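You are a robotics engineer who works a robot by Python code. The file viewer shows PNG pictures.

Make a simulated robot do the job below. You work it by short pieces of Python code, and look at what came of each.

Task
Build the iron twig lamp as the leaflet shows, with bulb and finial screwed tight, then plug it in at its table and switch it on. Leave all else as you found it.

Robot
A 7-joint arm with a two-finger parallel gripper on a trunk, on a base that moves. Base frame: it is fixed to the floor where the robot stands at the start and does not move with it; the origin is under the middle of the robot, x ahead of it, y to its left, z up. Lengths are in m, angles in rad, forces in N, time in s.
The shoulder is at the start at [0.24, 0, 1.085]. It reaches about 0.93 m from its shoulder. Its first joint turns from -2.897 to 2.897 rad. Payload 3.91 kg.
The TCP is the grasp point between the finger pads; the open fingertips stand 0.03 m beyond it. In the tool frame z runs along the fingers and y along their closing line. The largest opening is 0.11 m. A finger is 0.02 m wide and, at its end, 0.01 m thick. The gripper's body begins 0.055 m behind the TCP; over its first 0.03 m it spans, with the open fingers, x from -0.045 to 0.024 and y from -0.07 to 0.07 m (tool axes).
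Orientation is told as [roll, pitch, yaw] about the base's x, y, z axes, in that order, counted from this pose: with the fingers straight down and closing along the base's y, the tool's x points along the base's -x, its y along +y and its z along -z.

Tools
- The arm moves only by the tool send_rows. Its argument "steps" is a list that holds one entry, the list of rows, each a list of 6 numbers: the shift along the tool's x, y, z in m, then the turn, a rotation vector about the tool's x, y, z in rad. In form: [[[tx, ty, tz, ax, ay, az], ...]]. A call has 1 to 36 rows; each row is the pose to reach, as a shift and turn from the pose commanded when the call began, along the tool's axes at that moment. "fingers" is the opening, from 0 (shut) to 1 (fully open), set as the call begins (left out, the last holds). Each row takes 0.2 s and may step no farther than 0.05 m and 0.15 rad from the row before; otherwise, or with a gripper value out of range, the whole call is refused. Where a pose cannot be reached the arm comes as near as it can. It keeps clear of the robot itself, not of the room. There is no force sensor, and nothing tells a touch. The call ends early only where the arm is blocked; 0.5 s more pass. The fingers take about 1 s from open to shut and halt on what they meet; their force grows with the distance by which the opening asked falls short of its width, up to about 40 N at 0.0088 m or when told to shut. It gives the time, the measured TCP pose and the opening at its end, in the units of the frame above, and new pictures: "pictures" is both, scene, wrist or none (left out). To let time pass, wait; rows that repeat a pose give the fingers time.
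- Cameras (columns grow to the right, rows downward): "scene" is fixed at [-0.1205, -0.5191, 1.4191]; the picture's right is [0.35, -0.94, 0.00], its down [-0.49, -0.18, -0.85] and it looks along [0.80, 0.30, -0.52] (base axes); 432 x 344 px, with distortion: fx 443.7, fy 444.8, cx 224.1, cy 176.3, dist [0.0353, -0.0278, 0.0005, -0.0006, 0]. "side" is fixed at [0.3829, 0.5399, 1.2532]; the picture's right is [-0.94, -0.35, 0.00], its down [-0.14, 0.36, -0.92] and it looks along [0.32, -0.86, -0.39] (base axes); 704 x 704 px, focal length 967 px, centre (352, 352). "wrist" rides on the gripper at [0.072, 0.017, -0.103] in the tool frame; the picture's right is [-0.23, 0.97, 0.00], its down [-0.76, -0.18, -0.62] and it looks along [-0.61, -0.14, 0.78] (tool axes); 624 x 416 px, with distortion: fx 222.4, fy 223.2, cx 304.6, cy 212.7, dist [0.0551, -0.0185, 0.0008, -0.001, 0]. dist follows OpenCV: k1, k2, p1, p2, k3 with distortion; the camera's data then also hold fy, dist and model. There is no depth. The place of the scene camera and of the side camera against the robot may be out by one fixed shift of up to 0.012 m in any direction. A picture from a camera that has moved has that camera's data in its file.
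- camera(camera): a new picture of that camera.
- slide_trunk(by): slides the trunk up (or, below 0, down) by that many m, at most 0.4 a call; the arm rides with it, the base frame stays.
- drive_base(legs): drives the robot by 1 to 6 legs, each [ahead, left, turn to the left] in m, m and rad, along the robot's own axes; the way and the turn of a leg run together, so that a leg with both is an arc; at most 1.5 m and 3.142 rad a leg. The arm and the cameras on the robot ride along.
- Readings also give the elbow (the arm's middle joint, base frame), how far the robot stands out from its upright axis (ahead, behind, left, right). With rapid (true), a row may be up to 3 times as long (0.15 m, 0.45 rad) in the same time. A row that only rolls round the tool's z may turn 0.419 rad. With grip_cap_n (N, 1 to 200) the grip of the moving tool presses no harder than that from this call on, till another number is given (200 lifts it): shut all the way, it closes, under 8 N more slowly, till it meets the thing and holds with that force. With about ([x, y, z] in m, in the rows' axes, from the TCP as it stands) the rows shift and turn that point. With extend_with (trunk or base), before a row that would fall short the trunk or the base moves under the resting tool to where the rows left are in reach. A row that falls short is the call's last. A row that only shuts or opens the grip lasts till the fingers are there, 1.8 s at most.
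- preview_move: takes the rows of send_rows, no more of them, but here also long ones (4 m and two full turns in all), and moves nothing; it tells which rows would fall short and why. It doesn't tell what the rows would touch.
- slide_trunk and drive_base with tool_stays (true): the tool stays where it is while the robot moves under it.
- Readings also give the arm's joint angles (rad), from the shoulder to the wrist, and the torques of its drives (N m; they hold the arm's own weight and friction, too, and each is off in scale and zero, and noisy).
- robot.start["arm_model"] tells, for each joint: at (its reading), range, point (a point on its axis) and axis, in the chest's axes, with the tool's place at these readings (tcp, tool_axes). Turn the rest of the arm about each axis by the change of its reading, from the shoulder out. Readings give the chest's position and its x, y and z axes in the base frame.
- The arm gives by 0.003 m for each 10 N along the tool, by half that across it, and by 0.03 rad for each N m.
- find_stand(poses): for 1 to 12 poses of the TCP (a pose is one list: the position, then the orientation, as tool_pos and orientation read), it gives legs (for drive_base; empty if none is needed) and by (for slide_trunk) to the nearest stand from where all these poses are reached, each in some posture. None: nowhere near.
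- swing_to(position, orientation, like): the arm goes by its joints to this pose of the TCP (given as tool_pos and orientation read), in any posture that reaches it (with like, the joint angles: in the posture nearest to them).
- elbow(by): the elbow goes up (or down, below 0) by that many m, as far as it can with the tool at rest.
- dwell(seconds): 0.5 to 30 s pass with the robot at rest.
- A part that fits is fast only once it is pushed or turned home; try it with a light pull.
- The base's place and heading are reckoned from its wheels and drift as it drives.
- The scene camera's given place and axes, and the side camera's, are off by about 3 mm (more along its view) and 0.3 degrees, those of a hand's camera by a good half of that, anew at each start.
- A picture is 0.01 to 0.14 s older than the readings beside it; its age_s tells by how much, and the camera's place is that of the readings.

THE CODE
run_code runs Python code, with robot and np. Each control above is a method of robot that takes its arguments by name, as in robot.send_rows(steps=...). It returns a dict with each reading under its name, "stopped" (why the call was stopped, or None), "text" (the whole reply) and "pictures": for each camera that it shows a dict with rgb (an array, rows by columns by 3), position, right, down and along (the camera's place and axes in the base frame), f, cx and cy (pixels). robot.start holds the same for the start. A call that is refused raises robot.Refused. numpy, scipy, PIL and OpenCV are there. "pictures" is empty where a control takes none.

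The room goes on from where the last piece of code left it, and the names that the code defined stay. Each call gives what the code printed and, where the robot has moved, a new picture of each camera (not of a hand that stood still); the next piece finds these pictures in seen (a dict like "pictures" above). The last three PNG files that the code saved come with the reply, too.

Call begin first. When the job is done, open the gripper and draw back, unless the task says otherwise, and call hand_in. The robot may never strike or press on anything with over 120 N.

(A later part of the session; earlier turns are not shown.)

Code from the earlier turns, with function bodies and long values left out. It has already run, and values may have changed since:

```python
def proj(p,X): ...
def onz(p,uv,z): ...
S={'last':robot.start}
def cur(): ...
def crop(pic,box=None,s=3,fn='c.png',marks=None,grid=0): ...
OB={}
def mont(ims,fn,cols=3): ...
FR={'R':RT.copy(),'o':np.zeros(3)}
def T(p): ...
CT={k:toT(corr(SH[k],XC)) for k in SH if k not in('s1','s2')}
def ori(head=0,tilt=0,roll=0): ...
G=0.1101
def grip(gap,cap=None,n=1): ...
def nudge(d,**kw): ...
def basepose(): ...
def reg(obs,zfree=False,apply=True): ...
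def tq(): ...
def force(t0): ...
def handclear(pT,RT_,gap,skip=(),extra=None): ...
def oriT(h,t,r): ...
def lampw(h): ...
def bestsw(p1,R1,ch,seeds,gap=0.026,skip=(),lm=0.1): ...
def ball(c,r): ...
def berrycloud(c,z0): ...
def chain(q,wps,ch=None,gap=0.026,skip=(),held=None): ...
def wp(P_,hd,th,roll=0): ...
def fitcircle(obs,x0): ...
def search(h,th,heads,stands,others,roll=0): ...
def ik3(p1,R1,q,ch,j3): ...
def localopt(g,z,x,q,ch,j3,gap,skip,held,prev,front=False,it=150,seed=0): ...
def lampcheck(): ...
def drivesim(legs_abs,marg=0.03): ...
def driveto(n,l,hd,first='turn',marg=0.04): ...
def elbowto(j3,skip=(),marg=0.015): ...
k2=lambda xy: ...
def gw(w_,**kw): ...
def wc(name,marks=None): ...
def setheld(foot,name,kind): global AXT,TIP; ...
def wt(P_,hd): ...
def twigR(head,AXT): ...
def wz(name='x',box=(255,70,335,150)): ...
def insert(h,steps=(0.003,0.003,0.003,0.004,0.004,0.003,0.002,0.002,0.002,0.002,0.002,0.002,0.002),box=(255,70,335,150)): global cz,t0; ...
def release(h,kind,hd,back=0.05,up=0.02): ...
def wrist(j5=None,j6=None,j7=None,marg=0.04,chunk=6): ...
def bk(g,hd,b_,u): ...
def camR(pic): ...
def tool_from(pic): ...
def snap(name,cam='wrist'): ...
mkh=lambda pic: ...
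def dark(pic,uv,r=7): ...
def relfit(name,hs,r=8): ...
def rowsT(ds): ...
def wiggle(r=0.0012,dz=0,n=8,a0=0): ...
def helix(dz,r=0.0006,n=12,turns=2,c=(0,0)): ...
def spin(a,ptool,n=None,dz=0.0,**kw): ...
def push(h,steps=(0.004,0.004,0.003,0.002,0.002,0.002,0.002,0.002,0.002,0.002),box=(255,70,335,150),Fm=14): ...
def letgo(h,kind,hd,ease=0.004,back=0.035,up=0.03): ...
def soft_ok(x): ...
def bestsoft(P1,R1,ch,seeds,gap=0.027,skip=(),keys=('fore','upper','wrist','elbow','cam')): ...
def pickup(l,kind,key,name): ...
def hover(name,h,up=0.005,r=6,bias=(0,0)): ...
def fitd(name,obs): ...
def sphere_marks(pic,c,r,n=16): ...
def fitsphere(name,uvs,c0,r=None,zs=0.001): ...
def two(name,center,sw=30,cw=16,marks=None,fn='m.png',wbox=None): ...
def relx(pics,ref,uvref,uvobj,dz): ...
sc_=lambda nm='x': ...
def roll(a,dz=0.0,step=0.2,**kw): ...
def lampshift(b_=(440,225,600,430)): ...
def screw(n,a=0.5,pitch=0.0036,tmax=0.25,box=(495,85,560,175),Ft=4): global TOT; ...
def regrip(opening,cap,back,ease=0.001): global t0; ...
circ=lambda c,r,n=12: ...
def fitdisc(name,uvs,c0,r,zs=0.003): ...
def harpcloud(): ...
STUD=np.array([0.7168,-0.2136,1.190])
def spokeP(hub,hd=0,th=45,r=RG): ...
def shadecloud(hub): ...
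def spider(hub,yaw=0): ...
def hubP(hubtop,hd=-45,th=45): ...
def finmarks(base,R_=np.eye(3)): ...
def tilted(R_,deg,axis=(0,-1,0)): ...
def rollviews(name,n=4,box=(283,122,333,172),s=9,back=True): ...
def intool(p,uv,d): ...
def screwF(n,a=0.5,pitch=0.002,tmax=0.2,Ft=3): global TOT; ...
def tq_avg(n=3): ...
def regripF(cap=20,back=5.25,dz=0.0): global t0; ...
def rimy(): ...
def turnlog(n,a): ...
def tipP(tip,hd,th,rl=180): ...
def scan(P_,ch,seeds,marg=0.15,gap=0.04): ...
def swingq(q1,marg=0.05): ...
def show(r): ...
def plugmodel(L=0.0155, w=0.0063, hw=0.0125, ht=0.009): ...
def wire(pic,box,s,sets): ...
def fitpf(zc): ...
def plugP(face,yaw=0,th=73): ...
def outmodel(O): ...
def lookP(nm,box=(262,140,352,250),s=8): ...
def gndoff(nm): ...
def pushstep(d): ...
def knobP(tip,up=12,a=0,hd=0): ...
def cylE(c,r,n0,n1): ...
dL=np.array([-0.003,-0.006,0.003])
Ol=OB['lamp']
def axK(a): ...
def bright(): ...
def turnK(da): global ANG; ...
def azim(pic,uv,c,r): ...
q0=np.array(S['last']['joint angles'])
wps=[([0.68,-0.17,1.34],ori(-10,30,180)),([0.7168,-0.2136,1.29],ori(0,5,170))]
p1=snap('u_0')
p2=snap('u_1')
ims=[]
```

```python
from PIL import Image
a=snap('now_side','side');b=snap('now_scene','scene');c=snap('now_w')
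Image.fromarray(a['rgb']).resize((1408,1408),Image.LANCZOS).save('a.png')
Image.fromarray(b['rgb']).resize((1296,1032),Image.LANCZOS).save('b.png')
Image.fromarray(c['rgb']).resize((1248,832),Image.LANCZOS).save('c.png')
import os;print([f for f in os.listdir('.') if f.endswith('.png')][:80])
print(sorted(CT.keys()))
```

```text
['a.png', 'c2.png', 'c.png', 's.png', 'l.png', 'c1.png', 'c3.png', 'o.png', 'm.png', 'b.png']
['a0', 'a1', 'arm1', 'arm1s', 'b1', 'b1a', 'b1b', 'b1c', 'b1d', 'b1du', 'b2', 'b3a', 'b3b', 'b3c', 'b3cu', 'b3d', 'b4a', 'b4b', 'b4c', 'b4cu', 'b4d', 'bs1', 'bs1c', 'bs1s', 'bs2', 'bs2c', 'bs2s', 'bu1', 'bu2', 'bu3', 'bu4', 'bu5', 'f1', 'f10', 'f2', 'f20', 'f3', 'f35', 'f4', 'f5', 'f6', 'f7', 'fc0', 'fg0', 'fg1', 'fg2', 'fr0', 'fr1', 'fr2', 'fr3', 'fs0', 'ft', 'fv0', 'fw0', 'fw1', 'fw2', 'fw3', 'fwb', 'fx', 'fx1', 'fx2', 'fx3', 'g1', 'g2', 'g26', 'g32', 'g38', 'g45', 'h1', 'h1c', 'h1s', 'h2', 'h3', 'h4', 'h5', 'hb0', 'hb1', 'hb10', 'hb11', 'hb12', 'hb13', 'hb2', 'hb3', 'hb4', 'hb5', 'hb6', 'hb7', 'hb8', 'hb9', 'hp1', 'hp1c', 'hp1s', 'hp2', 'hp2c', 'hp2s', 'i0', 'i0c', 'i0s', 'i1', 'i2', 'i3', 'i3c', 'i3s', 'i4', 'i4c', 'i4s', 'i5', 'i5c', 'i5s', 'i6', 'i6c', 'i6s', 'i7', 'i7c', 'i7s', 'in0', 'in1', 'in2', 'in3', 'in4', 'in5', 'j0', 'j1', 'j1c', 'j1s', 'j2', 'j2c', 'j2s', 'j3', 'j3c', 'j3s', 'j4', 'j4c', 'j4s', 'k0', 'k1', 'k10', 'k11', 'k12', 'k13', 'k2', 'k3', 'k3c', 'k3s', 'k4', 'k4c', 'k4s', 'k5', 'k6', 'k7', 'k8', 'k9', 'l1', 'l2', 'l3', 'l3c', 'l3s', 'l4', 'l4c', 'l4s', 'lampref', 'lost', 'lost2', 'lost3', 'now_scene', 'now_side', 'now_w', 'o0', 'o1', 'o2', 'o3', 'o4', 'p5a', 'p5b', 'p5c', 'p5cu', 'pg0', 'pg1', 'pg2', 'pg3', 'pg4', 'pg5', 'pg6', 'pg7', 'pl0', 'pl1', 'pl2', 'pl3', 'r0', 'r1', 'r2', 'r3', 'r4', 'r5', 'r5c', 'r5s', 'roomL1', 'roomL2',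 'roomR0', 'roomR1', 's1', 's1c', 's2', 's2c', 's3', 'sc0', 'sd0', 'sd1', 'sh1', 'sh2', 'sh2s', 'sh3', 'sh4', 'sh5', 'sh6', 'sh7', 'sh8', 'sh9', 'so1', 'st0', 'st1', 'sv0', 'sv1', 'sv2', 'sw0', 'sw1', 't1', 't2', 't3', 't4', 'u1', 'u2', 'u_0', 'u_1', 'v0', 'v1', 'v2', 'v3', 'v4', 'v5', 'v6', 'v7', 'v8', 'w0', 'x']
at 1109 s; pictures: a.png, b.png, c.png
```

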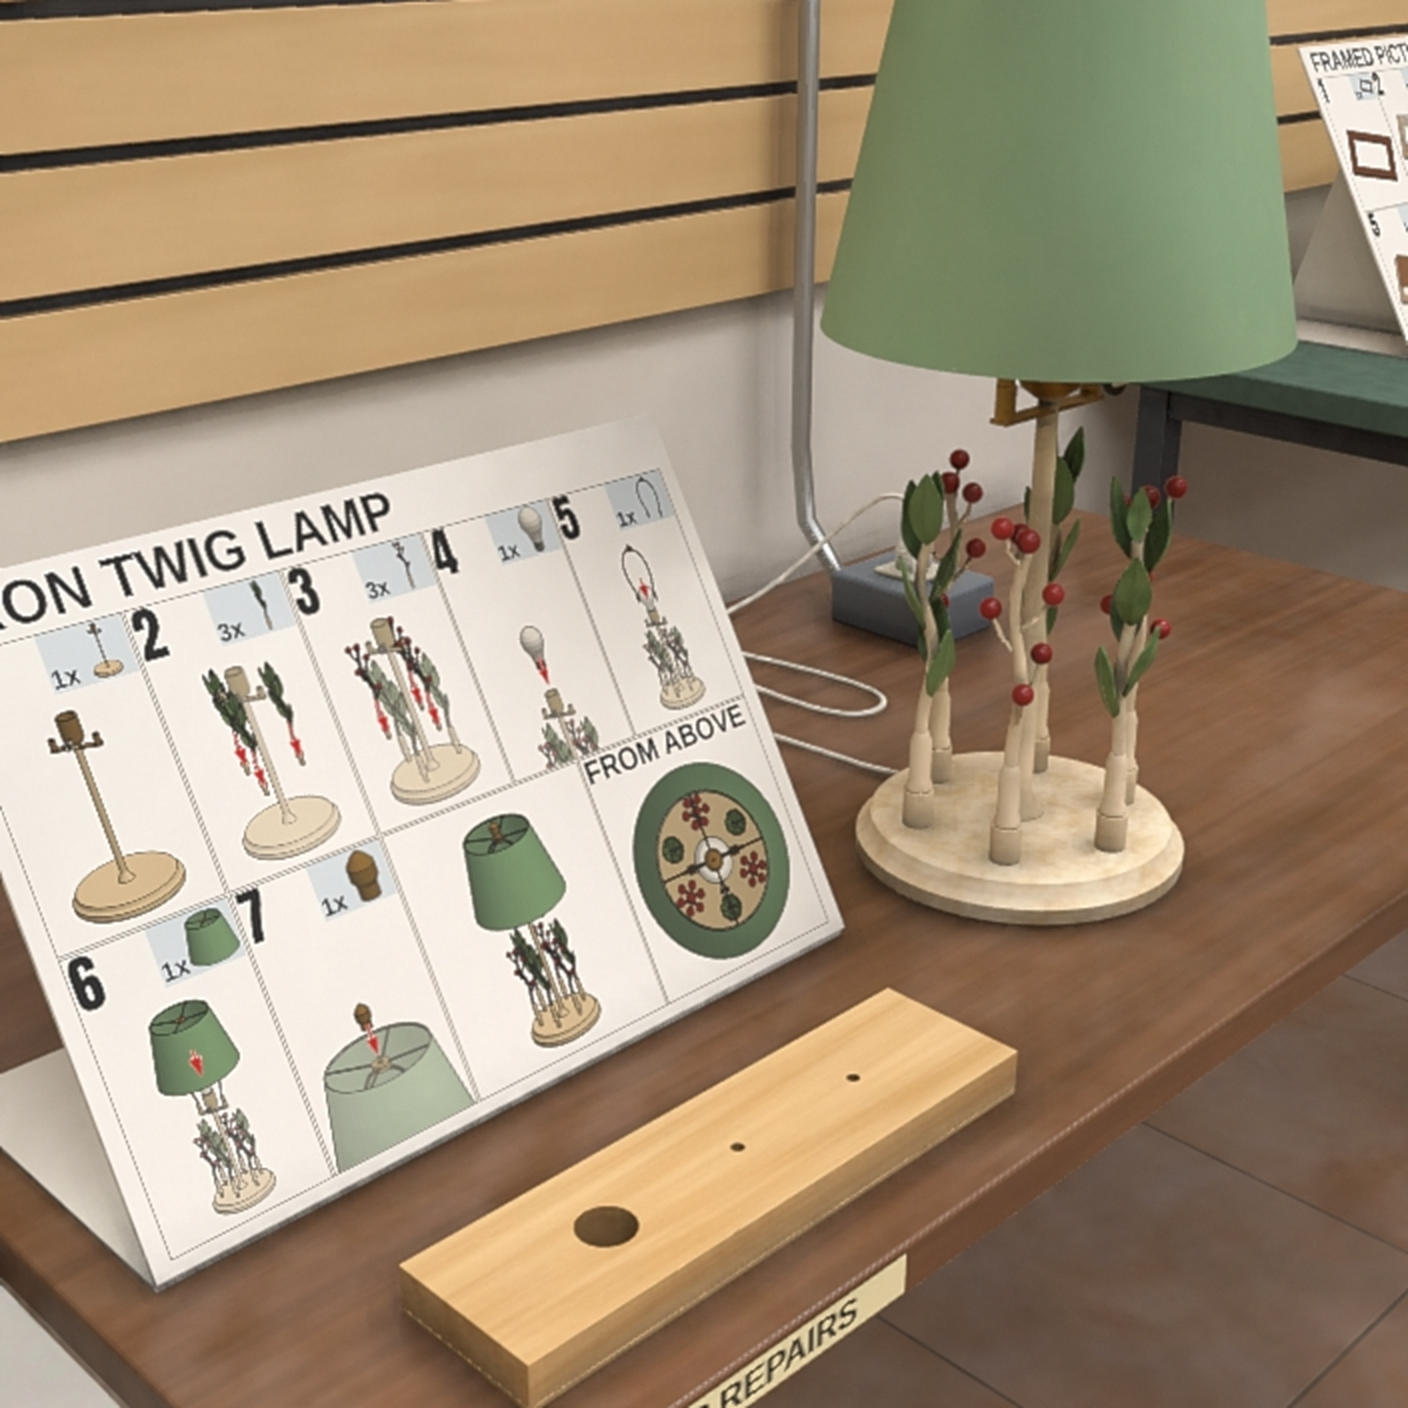

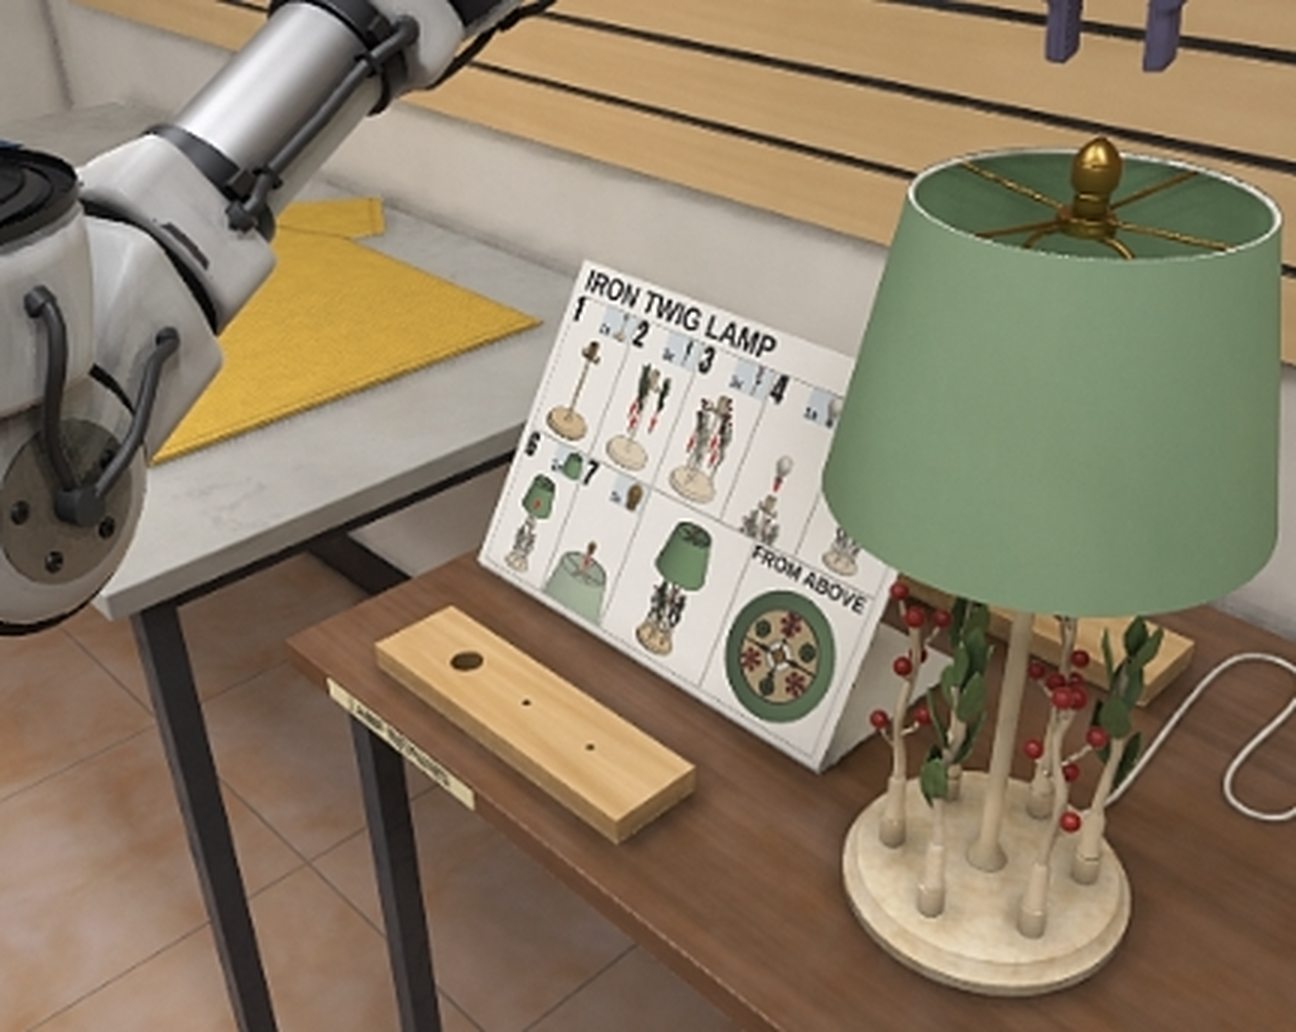

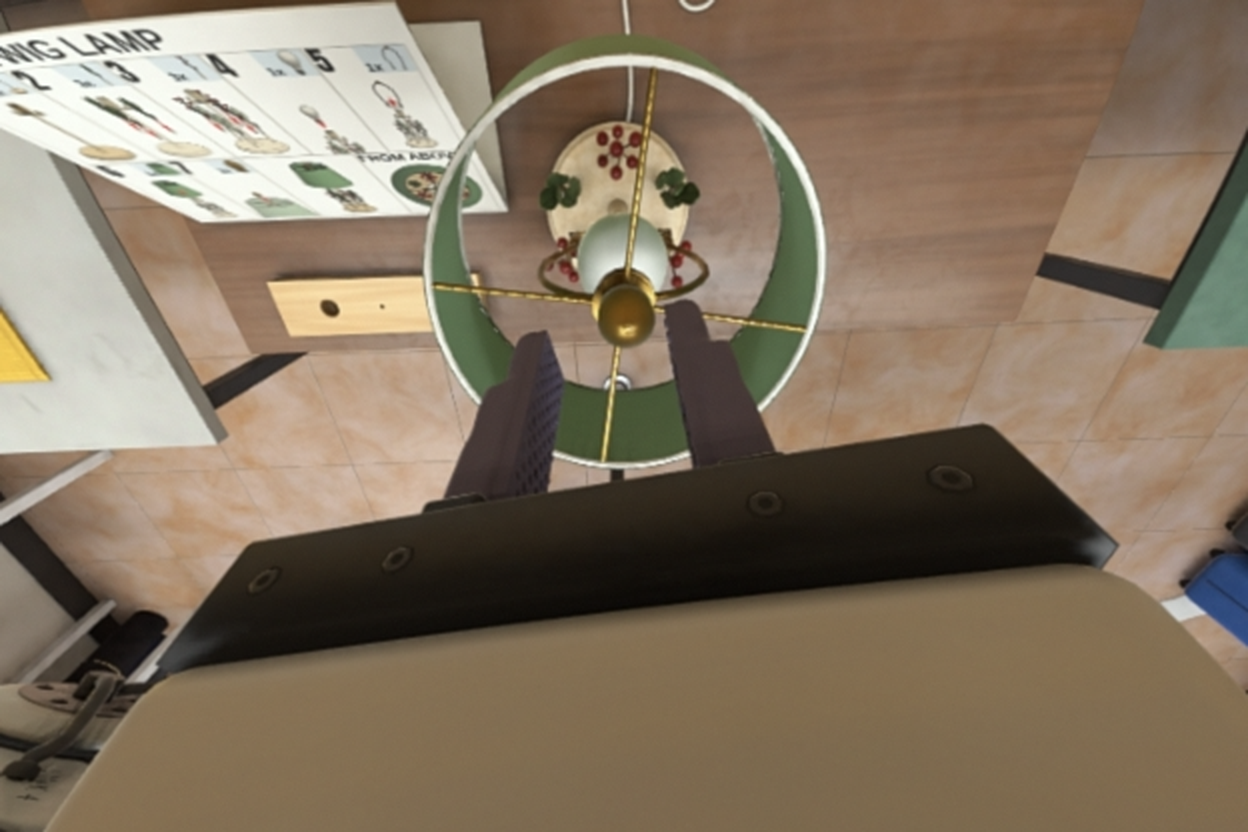

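```python
FC=STUD+[0,0,0.0035+0.021]
print(STUD, FR)
d=reg([('u_0',FC,np.array([348.7,137.3])),('u_1',FC,np.array([312.5,157.5])),('u_1',STUD+[0,0,0.0035],np.array([311.5,151.]))])
p=snap('r_0');print(p['toolT'][0],basepose())
ims=[crop(CT[k],b,7,None,proj(CT[k],np.vstack([finmarks(STUD+[0,0,0.0035]),circ(STUD+[0,0,0.0035],0.015,16)])),5) for k,b in(('u_0',(310,100,385,175)),('r_0',(275,115,350,190)))]
mont(ims,'m.png',2)
```

```text
[ 0.7168 -0.2136  1.19  ] {'R': array([[ 0.9045,  0.4265,  0.    ],
       [-0.4265,  0.9045,  0.    ],
       [ 0.    ,  0.    ,  1.    ]]), 'o': array([-0.0029,  0.0095, -0.    ])}
reg mm/mrad [2.7 6.5 0.  0. ] res [ 1.4 -1.3 -0.7  0.2 -0.1  0.1]
[ 0.7197 -0.2082  1.2965] (np.float64(-0.016682708096929556), np.float64(-0.025627425148436418), np.float64(-0.003346635819887589))
at 1109 s; pictures: m.png
```

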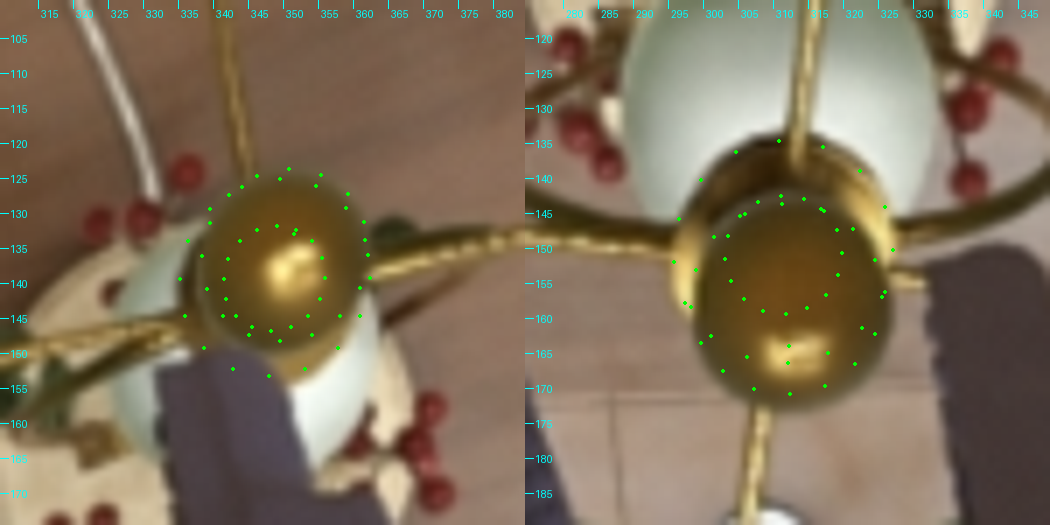

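```python
print(list(OB.keys()))
r=gw((np.r_[STUD[:2],1.266],ori(0,0,215)),skip=('finialL',),marg=0.004)
ims=[]
for k in range(4):
    if k: r=roll(-np.pi/2,step=0.3)
    p=snap('uw%d'%k);print(S['last']['joint angles'],np.round(p['toolT'][0],4),np.round(p['toolT'][1][:,2],4))
    ims.append(crop(p,(280,125,330,185),9,None,None,5))
mont(ims,'m.png',4)
```

```text
['table', 'wall', 'pipe', 'leaflet', 'lamp', 'rack1', 'rack2', 'box', 'table2', 'L3', 'table3', 'T5', 'T1', 'T0', 'T4', 'T2', 'bulbL', 'harpL', 'shadeL', 'finialL', 'leaflet3', 'plugIn']
[ 0.717 -0.214  1.265] [-0.367, 1.944, 1.203, 1.335, -1.881, -1.993, 2.644] {}
[-0.367, 1.944, 1.203, 1.335, -1.881, -1.993, 2.644] [ 0.7173 -0.2153  1.2638] [-0.0017 -0.0015 -1.    ]
[-0.41, 2.075, 1.354, 1.333, -2.033, -1.869, 1.129] [ 0.7172 -0.2138  1.2642] [ 0.0002 -0.0027 -1.    ]
[-0.414, 2.105, 1.386, 1.332, -2.063, -1.848, -0.431] [ 0.7167 -0.2154  1.2642] [ 0.0043  0.0017 -1.    ]
[-0.41, 2.079, 1.358, 1.333, -2.037, -1.869, -2.018] [ 0.7164 -0.2145  1.2644] [ 0.      0.0004 -1.    ]
at 1116 s; pictures: scene, wrist, side, m.png
```

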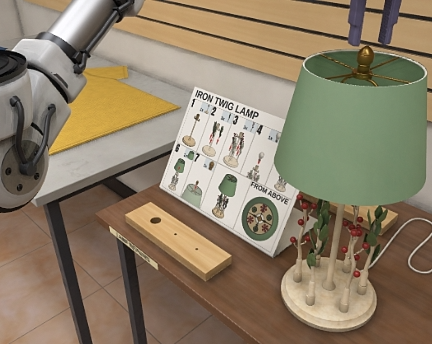

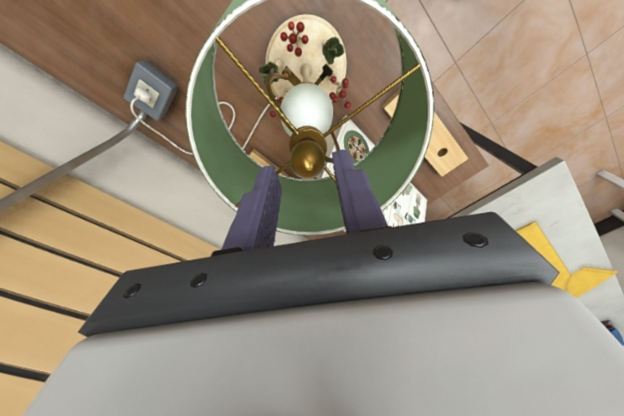

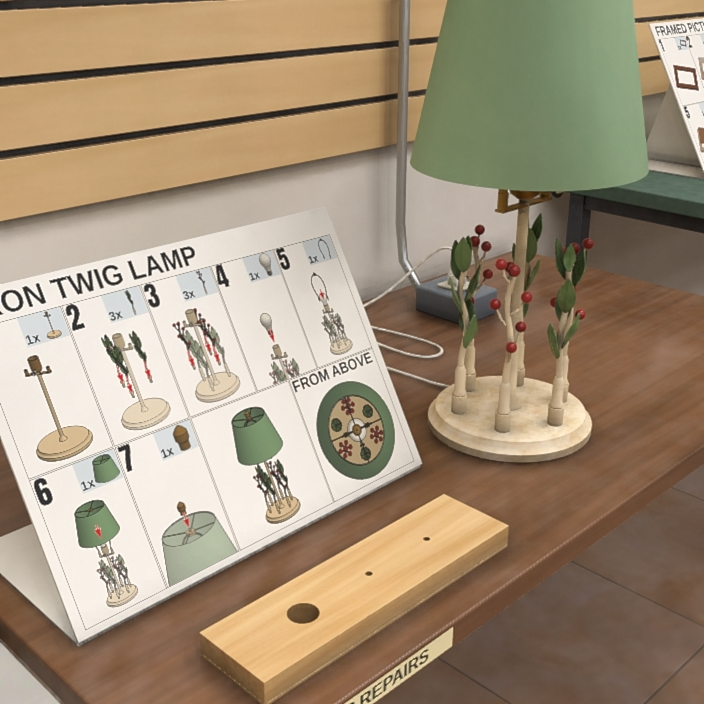

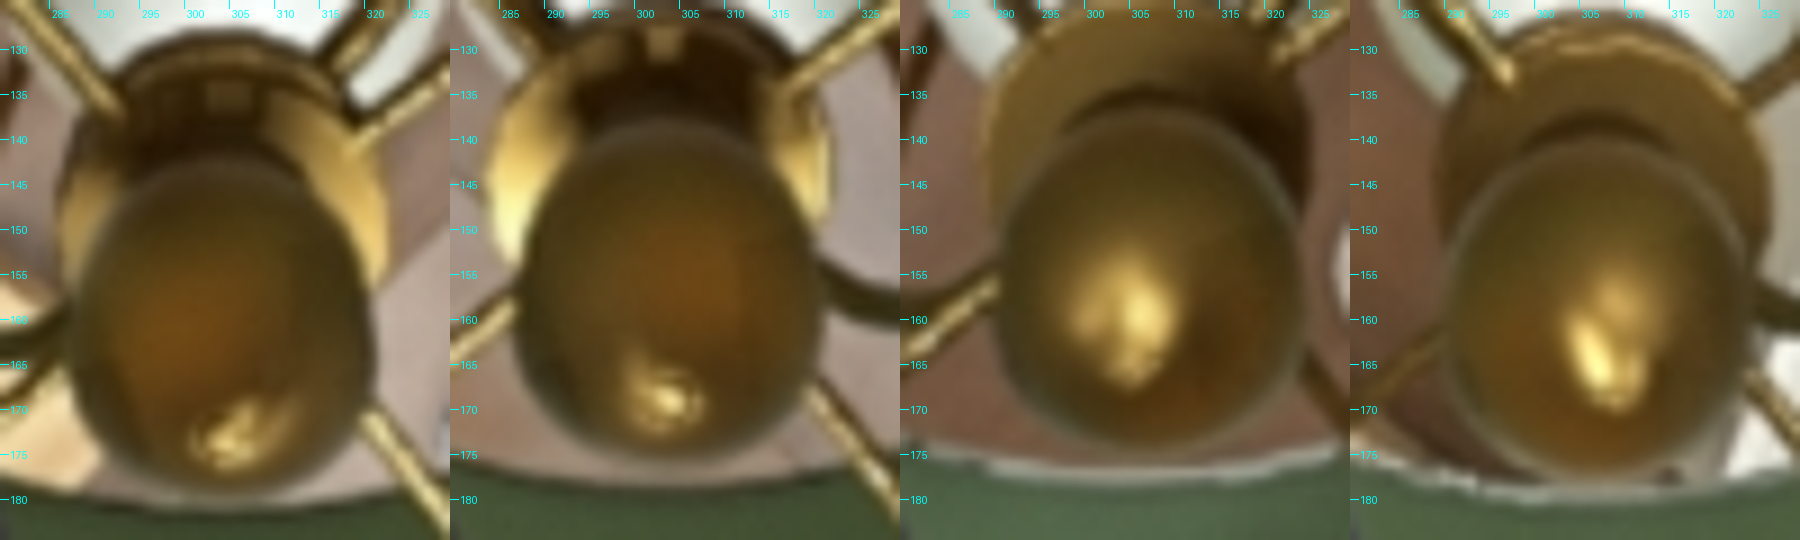

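```python
uv=[(304.0,161),(303.8,157.7),(307.0,156),(307.0,159.5)]
offs=[]
for k in range(4):
    p=CT['uw%d'%k];X=onz(p,np.array(uv[k]),1.2145);offs.append(X-p['toolT'][0]);print(np.round(X,4),np.round(X-p['toolT'][0],4))
o=np.mean(offs,0);print(o)
nudge([o[0],o[1],0])
ims=[]
for k in range(4):
    if k: r=roll(np.pi/2,step=0.3)
    p=snap('uw%d'%k);print(S['last']['joint angles'],np.round(p['toolT'][0],4),np.round(p['toolT'][1][:,2],4))
    ims.append(crop(p,(280,125,330,185),9,None,None,5))
mont(ims,'m.png',4)
```

```text
[ 0.7163 -0.2134  1.2145] [-0.001   0.0019 -0.0493]
[ 0.7169 -0.2132  1.2145] [-0.0003  0.0006 -0.0497]
[ 0.717  -0.2131  1.2145] [ 0.0004  0.0023 -0.0497]
[ 0.7163 -0.2125  1.2145] [-0.0001  0.002  -0.0499]
[-0.0003  0.0017 -0.0496]
[-0.415, 2.079, 1.354, 1.339, -2.037, -1.869, -2.014] [ 0.7159 -0.2133  1.2647] [-0.0002  0.0019 -1.    ]
[-0.368, 1.936, 1.187, 1.337, -1.874, -2.005, -0.499] [ 0.7164 -0.2135  1.2642] [-0.0023 -0.0049 -1.    ]
[-0.375, 1.95, 1.203, 1.342, -1.887, -1.988, 1.077] [ 0.716  -0.2131  1.2644] [ 0.0022 -0.0041 -1.    ]
[-0.365, 1.925, 1.178, 1.34, -1.862, -2.014, 2.637] [ 0.7153 -0.2131  1.2627] [-0.0033 -0.0011 -1.    ]
at 1122 s; pictures: scene, wrist, side, m.png
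```

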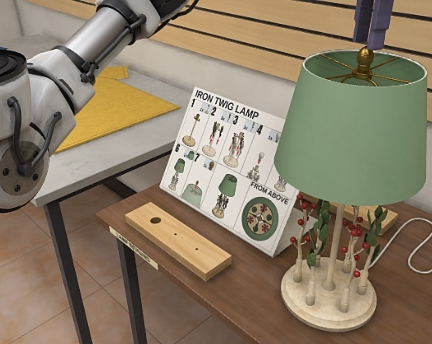

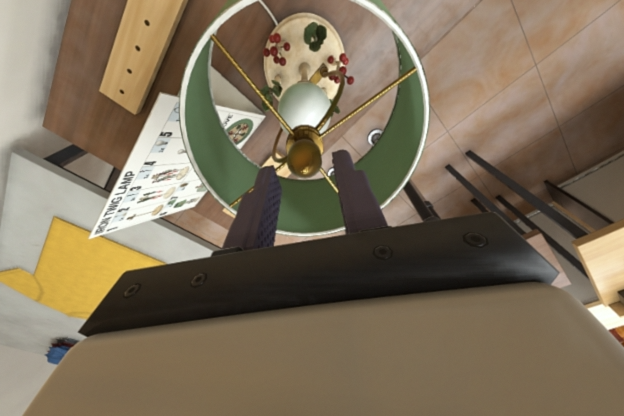

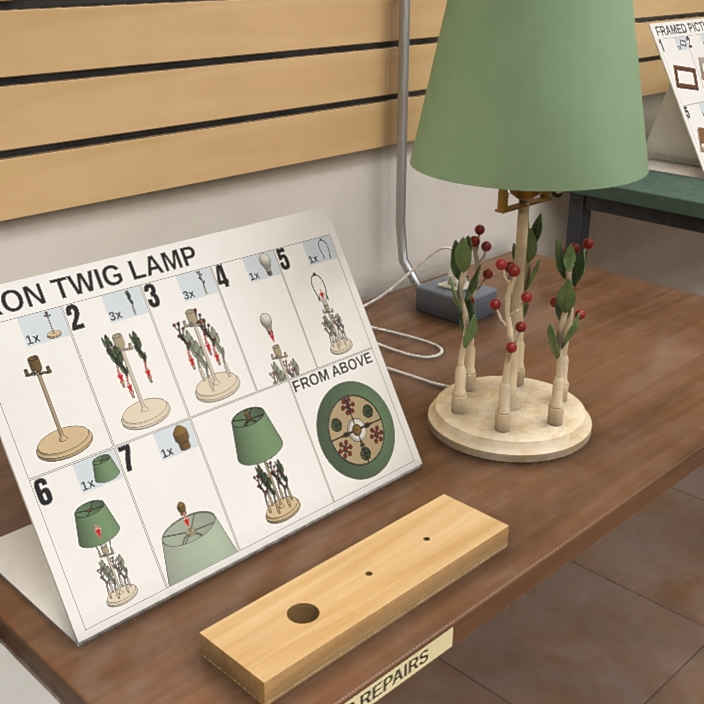

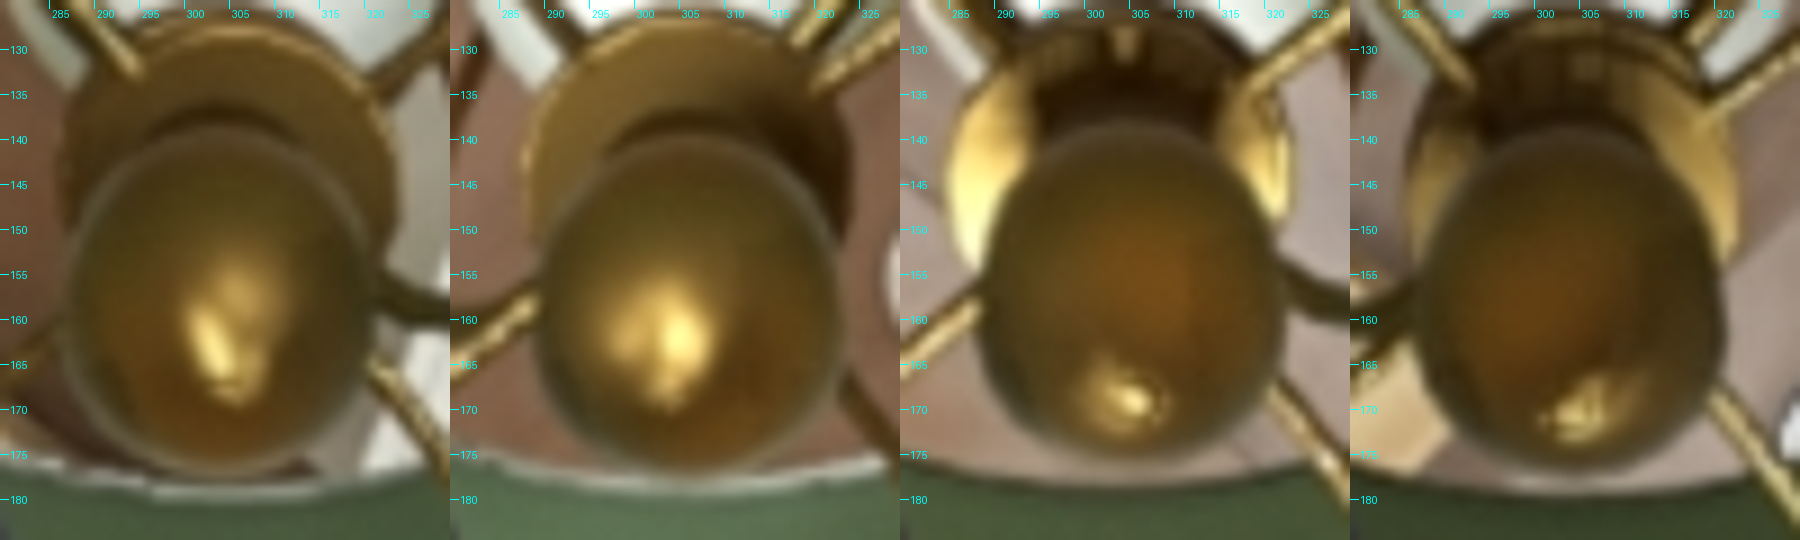

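```python
r=nudge([0,0,-0.032],step=0.008);show(r)
t0=tq_avg(3)
snap('x','side');print('ls',lampshift())
r=grip(0,cap=5);r=grip(0,cap=200,n=2);print(r['finger_gap'],force(t0),np.round(T(r['tool_pos']),4))
TOT=0
def unscrew(n,a=0.5,pitch=0.00127,Ft=-0.0,tmax=0.5):
    global TOT
    ims=[]
    for i in range(n):
        q=S['last']['joint angles']
        if q[6]-a<-2.8: print('wrist at its end');break
        F=force(t0)[0];dz=-pitch*a/(2*np.pi)+float(np.clip((Ft-F[2])*0.00010,-0.0004,0.0003))
        r=roll(-a,dz);TOT+=a;F,Mo=force(t0);ims.append(crop(snap('x','scene'),(340,40,390,90),6,None));snap('x','side');ls=lampshift()
        print(round(TOT,2),'j7',r['joint angles'][6],'p',np.round(T(r['tool_pos']),4),'F',F,'t7',round(tq()[6]-t0[6],3),'gap',r['finger_gap'],'lamp',ls)
        if r['stopped'] or abs(tq()[6]-t0[6])>tmax or max(map(abs,ls[:2]))>2.0: print('stop');break
    if ims: mont(ims,'m.png',6)
unscrew(4,0.25)
```

```text
None [-0.401, 1.904, 1.229, 1.417, -1.873, -1.944, 2.615] [ 0.715 -0.211  1.232] [0.546 0.072 1.298]
ls [0.0, -0.2, -0.3, 1.7]
0.0234 (array([0.2, 0.2, 0.2]), array([0.13, 0.02, 0.04])) [ 0.7151 -0.2115  1.2323]
0.25 j7 2.388 p [ 0.7155 -0.2111  1.2323] F [-0.4 -0.9 -0.4] t7 -0.29 gap 0.0233 lamp [0.0, -0.2, -0.2, 1.8]
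0.5 j7 2.142 p [ 0.716  -0.2117  1.2322] F [-0.6  0.3  0.1] t7 -0.32 gap 0.0236 lamp [0.0, -0.2, -0.2, -3.4]
0.75 j7 1.89 p [ 0.7162 -0.2122  1.2323] F [-1.  -0.2 -3.4] t7 -0.2 gap 0.0236 lamp [0.0, -0.2, -0.2, 1.7]
1.0 j7 1.655 p [ 0.7164 -0.2123  1.2326] F [-0.9  0.6 -3.5] t7 -0.32 gap 0.0236 lamp [0.0, -0.2, -0.2, 1.8]
at 1132 s; pictures: scene, wrist, side, m.png
```

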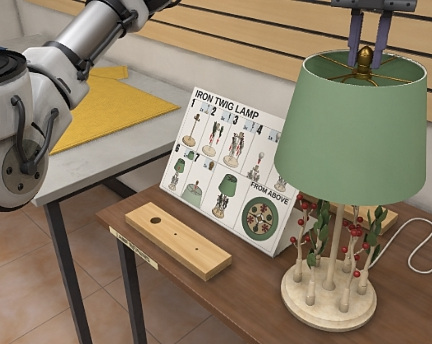

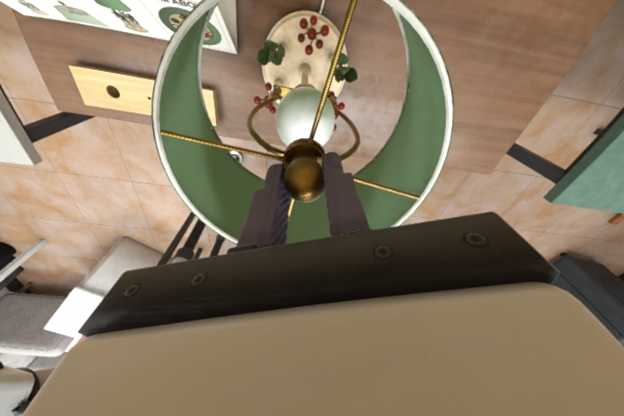

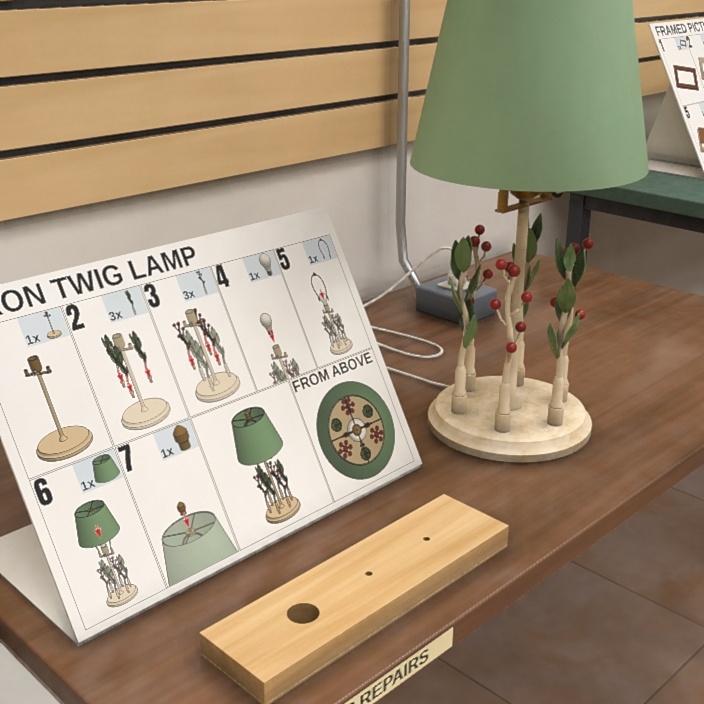

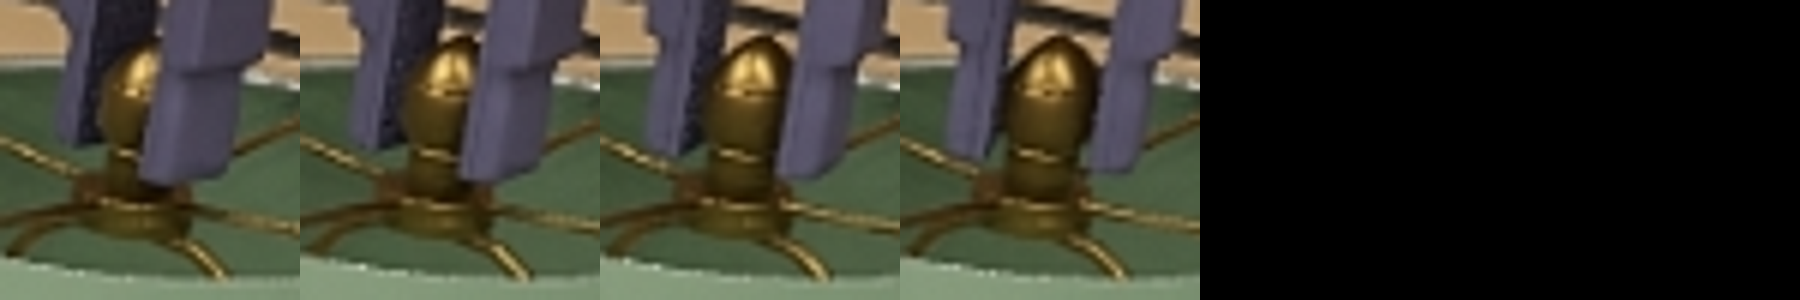

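```python
unscrew(17,0.25,Ft=0.5)
```

```text
1.25 j7 1.414 p [ 0.7164 -0.2127  1.2328] F [-1.3 -0.1 -3.1] t7 -0.29 gap 0.0234 lamp [0.0, -0.2, -0.2, 1.8]
1.5 j7 1.168 p [ 0.7162 -0.2139  1.234 ] F [-1.8 -0.7  2.3] t7 -0.22 gap 0.0234 lamp [0.0, -0.2, -0.2, 1.3]
1.75 j7 0.941 p [ 0.7159 -0.2135  1.2338] F [-1.3 -1.8  0.2] t7 -0.36 gap 0.0232 lamp [0.0, -0.2, -0.2, -3.9]
2.0 j7 0.674 p [ 0.716  -0.2139  1.2337] F [-1.1 -0.7  1.8] t7 -0.28 gap 0.0232 lamp [0.0, -0.2, -0.2, -3.9]
2.25 j7 0.443 p [ 0.7163 -0.2138  1.2336] F [-1.6 -0.3  0.2] t7 -0.37 gap 0.0232 lamp [0.0, -0.2, -0.2, -4.1]
2.5 j7 0.183 p [ 0.7165 -0.2139  1.2337] F [-1.8  0.2 -0.5] t7 -0.35 gap 0.0232 lamp [0.0, -0.2, -0.2, -3.9]
2.75 j7 -0.063 p [ 0.7166 -0.2138  1.2337] F [-1.8 -0.3 -0.1] t7 -0.33 gap 0.0232 lamp [0.0, -0.2, -0.2, -3.8]
3.0 j7 -0.312 p [ 0.7171 -0.2131  1.2321] F [-1.2 -0.4  0.2] t7 -0.36 gap 0.0232 lamp [0.0, -0.2, -0.2, -3.3]
3.25 j7 -0.562 p [ 0.7171 -0.2133  1.2322] F [-2.3  0.3 -0.6] t7 -0.29 gap 0.0232 lamp [0.0, -0.2, -0.2, -3.4]
3.5 j7 -0.824 p [ 0.7171 -0.2131  1.2322] F [-0.6 -0.2  0.2] t7 -0.27 gap 0.0232 lamp [0.0, -0.2, -0.2, 1.8]
3.75 j7 -1.073 p [ 0.7164 -0.2129  1.2322] F [-1.6 -1.1 -0.3] t7 -0.19 gap 0.0232 lamp [0.0, -0.2, -0.2, 1.8]
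4.0 j7 -1.325 p [ 0.7166 -0.213   1.2322] F [-1.8 -0.  -0.7] t7 -0.2 gap 0.0232 lamp [0.0, -0.2, -0.2, 1.9]
4.25 j7 -1.569 p [ 0.7162 -0.2125  1.2331] F [-0.9 -1.4  0.5] t7 -0.17 gap 0.0232 lamp [0.0, -0.2, -0.2, 1.8]
4.5 j7 -1.826 p [ 0.7167 -0.2127  1.2331] F [-2.   0.5 -0.8] t7 -0.14 gap 0.0232 lamp [0.0, -0.2, -0.2, 1.9]
4.75 j7 -2.068 p [ 0.7169 -0.2127  1.2331] F [-1.4 -0.4  0.4] t7 -0.1 gap 0.0232 lamp [0.0, -0.2, -0.2, 1.9]
5.0 j7 -2.328 p [ 0.7168 -0.2128  1.2331] F [-1.3 -0.2  0. ] t7 -0.07 gap 0.0232 lamp [0.0, -0.2, -0.2, 1.9]
5.25 j7 -2.569 p [ 0.7169 -0.2126  1.2329] F [-2.1  0.5  0. ] t7 -0.08 gap 0.0232 lamp [0.0, -0.2, -0.2, -3.4]
at 1145 s; pictures: scene, wrist, side, m.png
```

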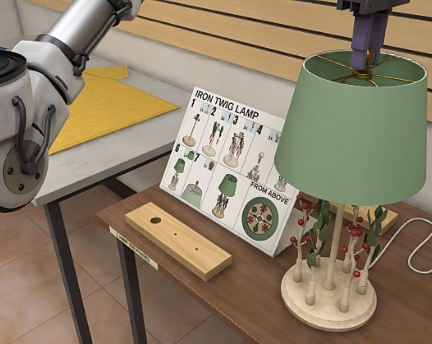

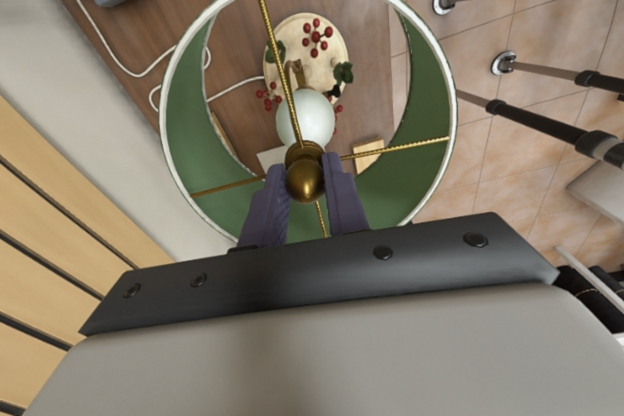

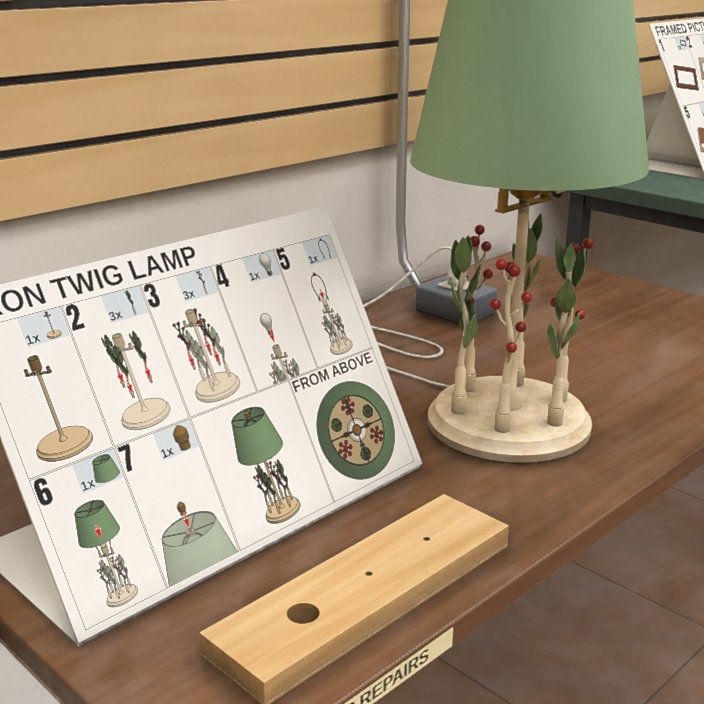

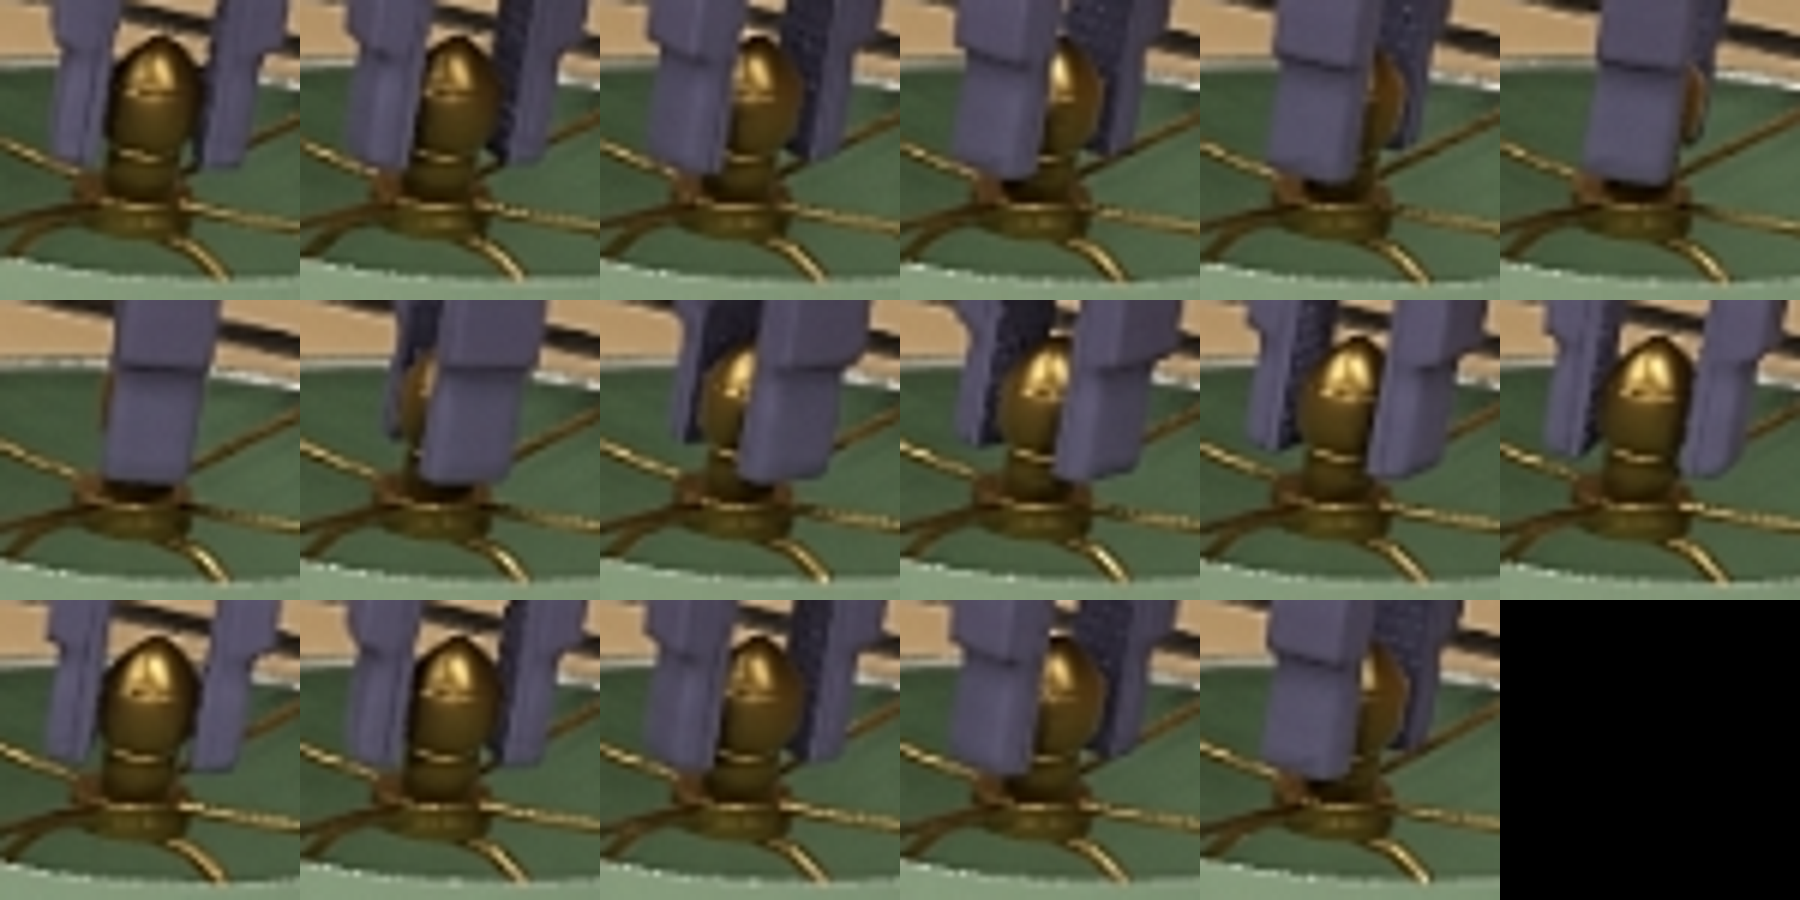

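```python
def unscrew(n,a=0.5,pitch=0.00127,Ft=-0.0,tmax=0.5,verbose=True):
    global TOT
    ims=[];log=[]
    for i in range(n):
        q=S['last']['joint angles']
        if q[6]-a<-2.85: print('wrist at its end');break
        F=force(t0)[0];dz=-pitch*a/(2*np.pi)+float(np.clip((Ft-F[2])*0.00010,-0.0004,0.0003))
        r=roll(-a,dz);TOT+=a;F,Mo=force(t0);snap('x','side');ls=lampshift();log.append((round(tq()[6]-t0[6],2),F[2]))
        if r['stopped'] or abs(tq()[6]-t0[6])>tmax or max(map(abs,ls[:2]))>2.0: print('stop');return False
    print(round(TOT,2),'j7',r['joint angles'][6],'p',np.round(T(r['tool_pos']),4),'F',F,'gap',r['finger_gap'],'lamp',ls,[(float(a),float(b)) for a,b in log])
    return True
ims=[]
for k in range(3):
    regripF(20,back=-5.2)
    if not unscrew(10,0.52,Ft=0,tmax=0.3): break
    ims.append(crop(snap('x','scene'),(340,40,390,90),8,None))
mont(ims,'m.png',3)
```

```text
regripped 0.0239 [-0.405, 1.916, 1.244, 1.417, -1.885, -1.929, 2.573] [ 0.7173 -0.2129  1.2308] (array([-0.5,  0.3, -0.2]), array([ 0.05, -0.1 ,  0.04]))
10.45 j7 -2.574 p [ 0.7151 -0.2137  1.2343] F [-1.7 -0.   0.2] gap 0.0239 lamp [0.0, -0.2, -0.2, 1.9] [(-0.02, -1.0), (0.06, -0.2), (-0.03, -0.6), (0.06, -0.8), (0.06, -0.4), (-0.08, -3.4), (0.06, -0.9), (0.02, -0.4), (-0.03, -0.3), (0.03, 0.2)]
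regripped 0.0238 [-0.405, 1.922, 1.241, 1.414, -1.888, -1.93, 2.576] [ 0.7151 -0.2138  1.2345] (array([-0.2,  0. ,  0.5]), array([ 0.07, -0.02,  0.06]))
15.65 j7 -2.567 p [ 0.7165 -0.2142  1.2332] F [-0.2 -0.2 -0.4] gap 0.0238 lamp [0.0, -0.2, -0.2, 1.7] [(0.06, -0.3), (0.05, 0.2), (-0.03, -0.5), (0.05, -0.8), (-0.04, -0.0), (0.03, -0.5), (-0.04, -2.8), (0.01, -0.1), (-0.02, 0.3), (-0.01, -0.4)]
regripped 0.0243 [-0.4, 1.906, 1.227, 1.414, -1.871, -1.946, 2.573] [ 0.7169 -0.2125  1.2342] (array([-0.2,  0.3, -0.1]), array([ 0.02, -0.02,  0.03]))
20.85 j7 -2.566 p [ 0.7162 -0.2138  1.2347] F [-1.   0.1  2.6] gap 0.0243 lamp [0.1, -0.2, -0.2, 2.0] [(0.09, -0.8), (0.08, -0.1), (0.07, -0.3), (0.04, -0.5), (0.0, -0.8), (0.07, -3.1), (0.07, -3.3), (0.07, -3.2), (0.08, 2.4), (-0.04, 2.6)]
at 1199 s; pictures: scene, wrist, side, m.png
```

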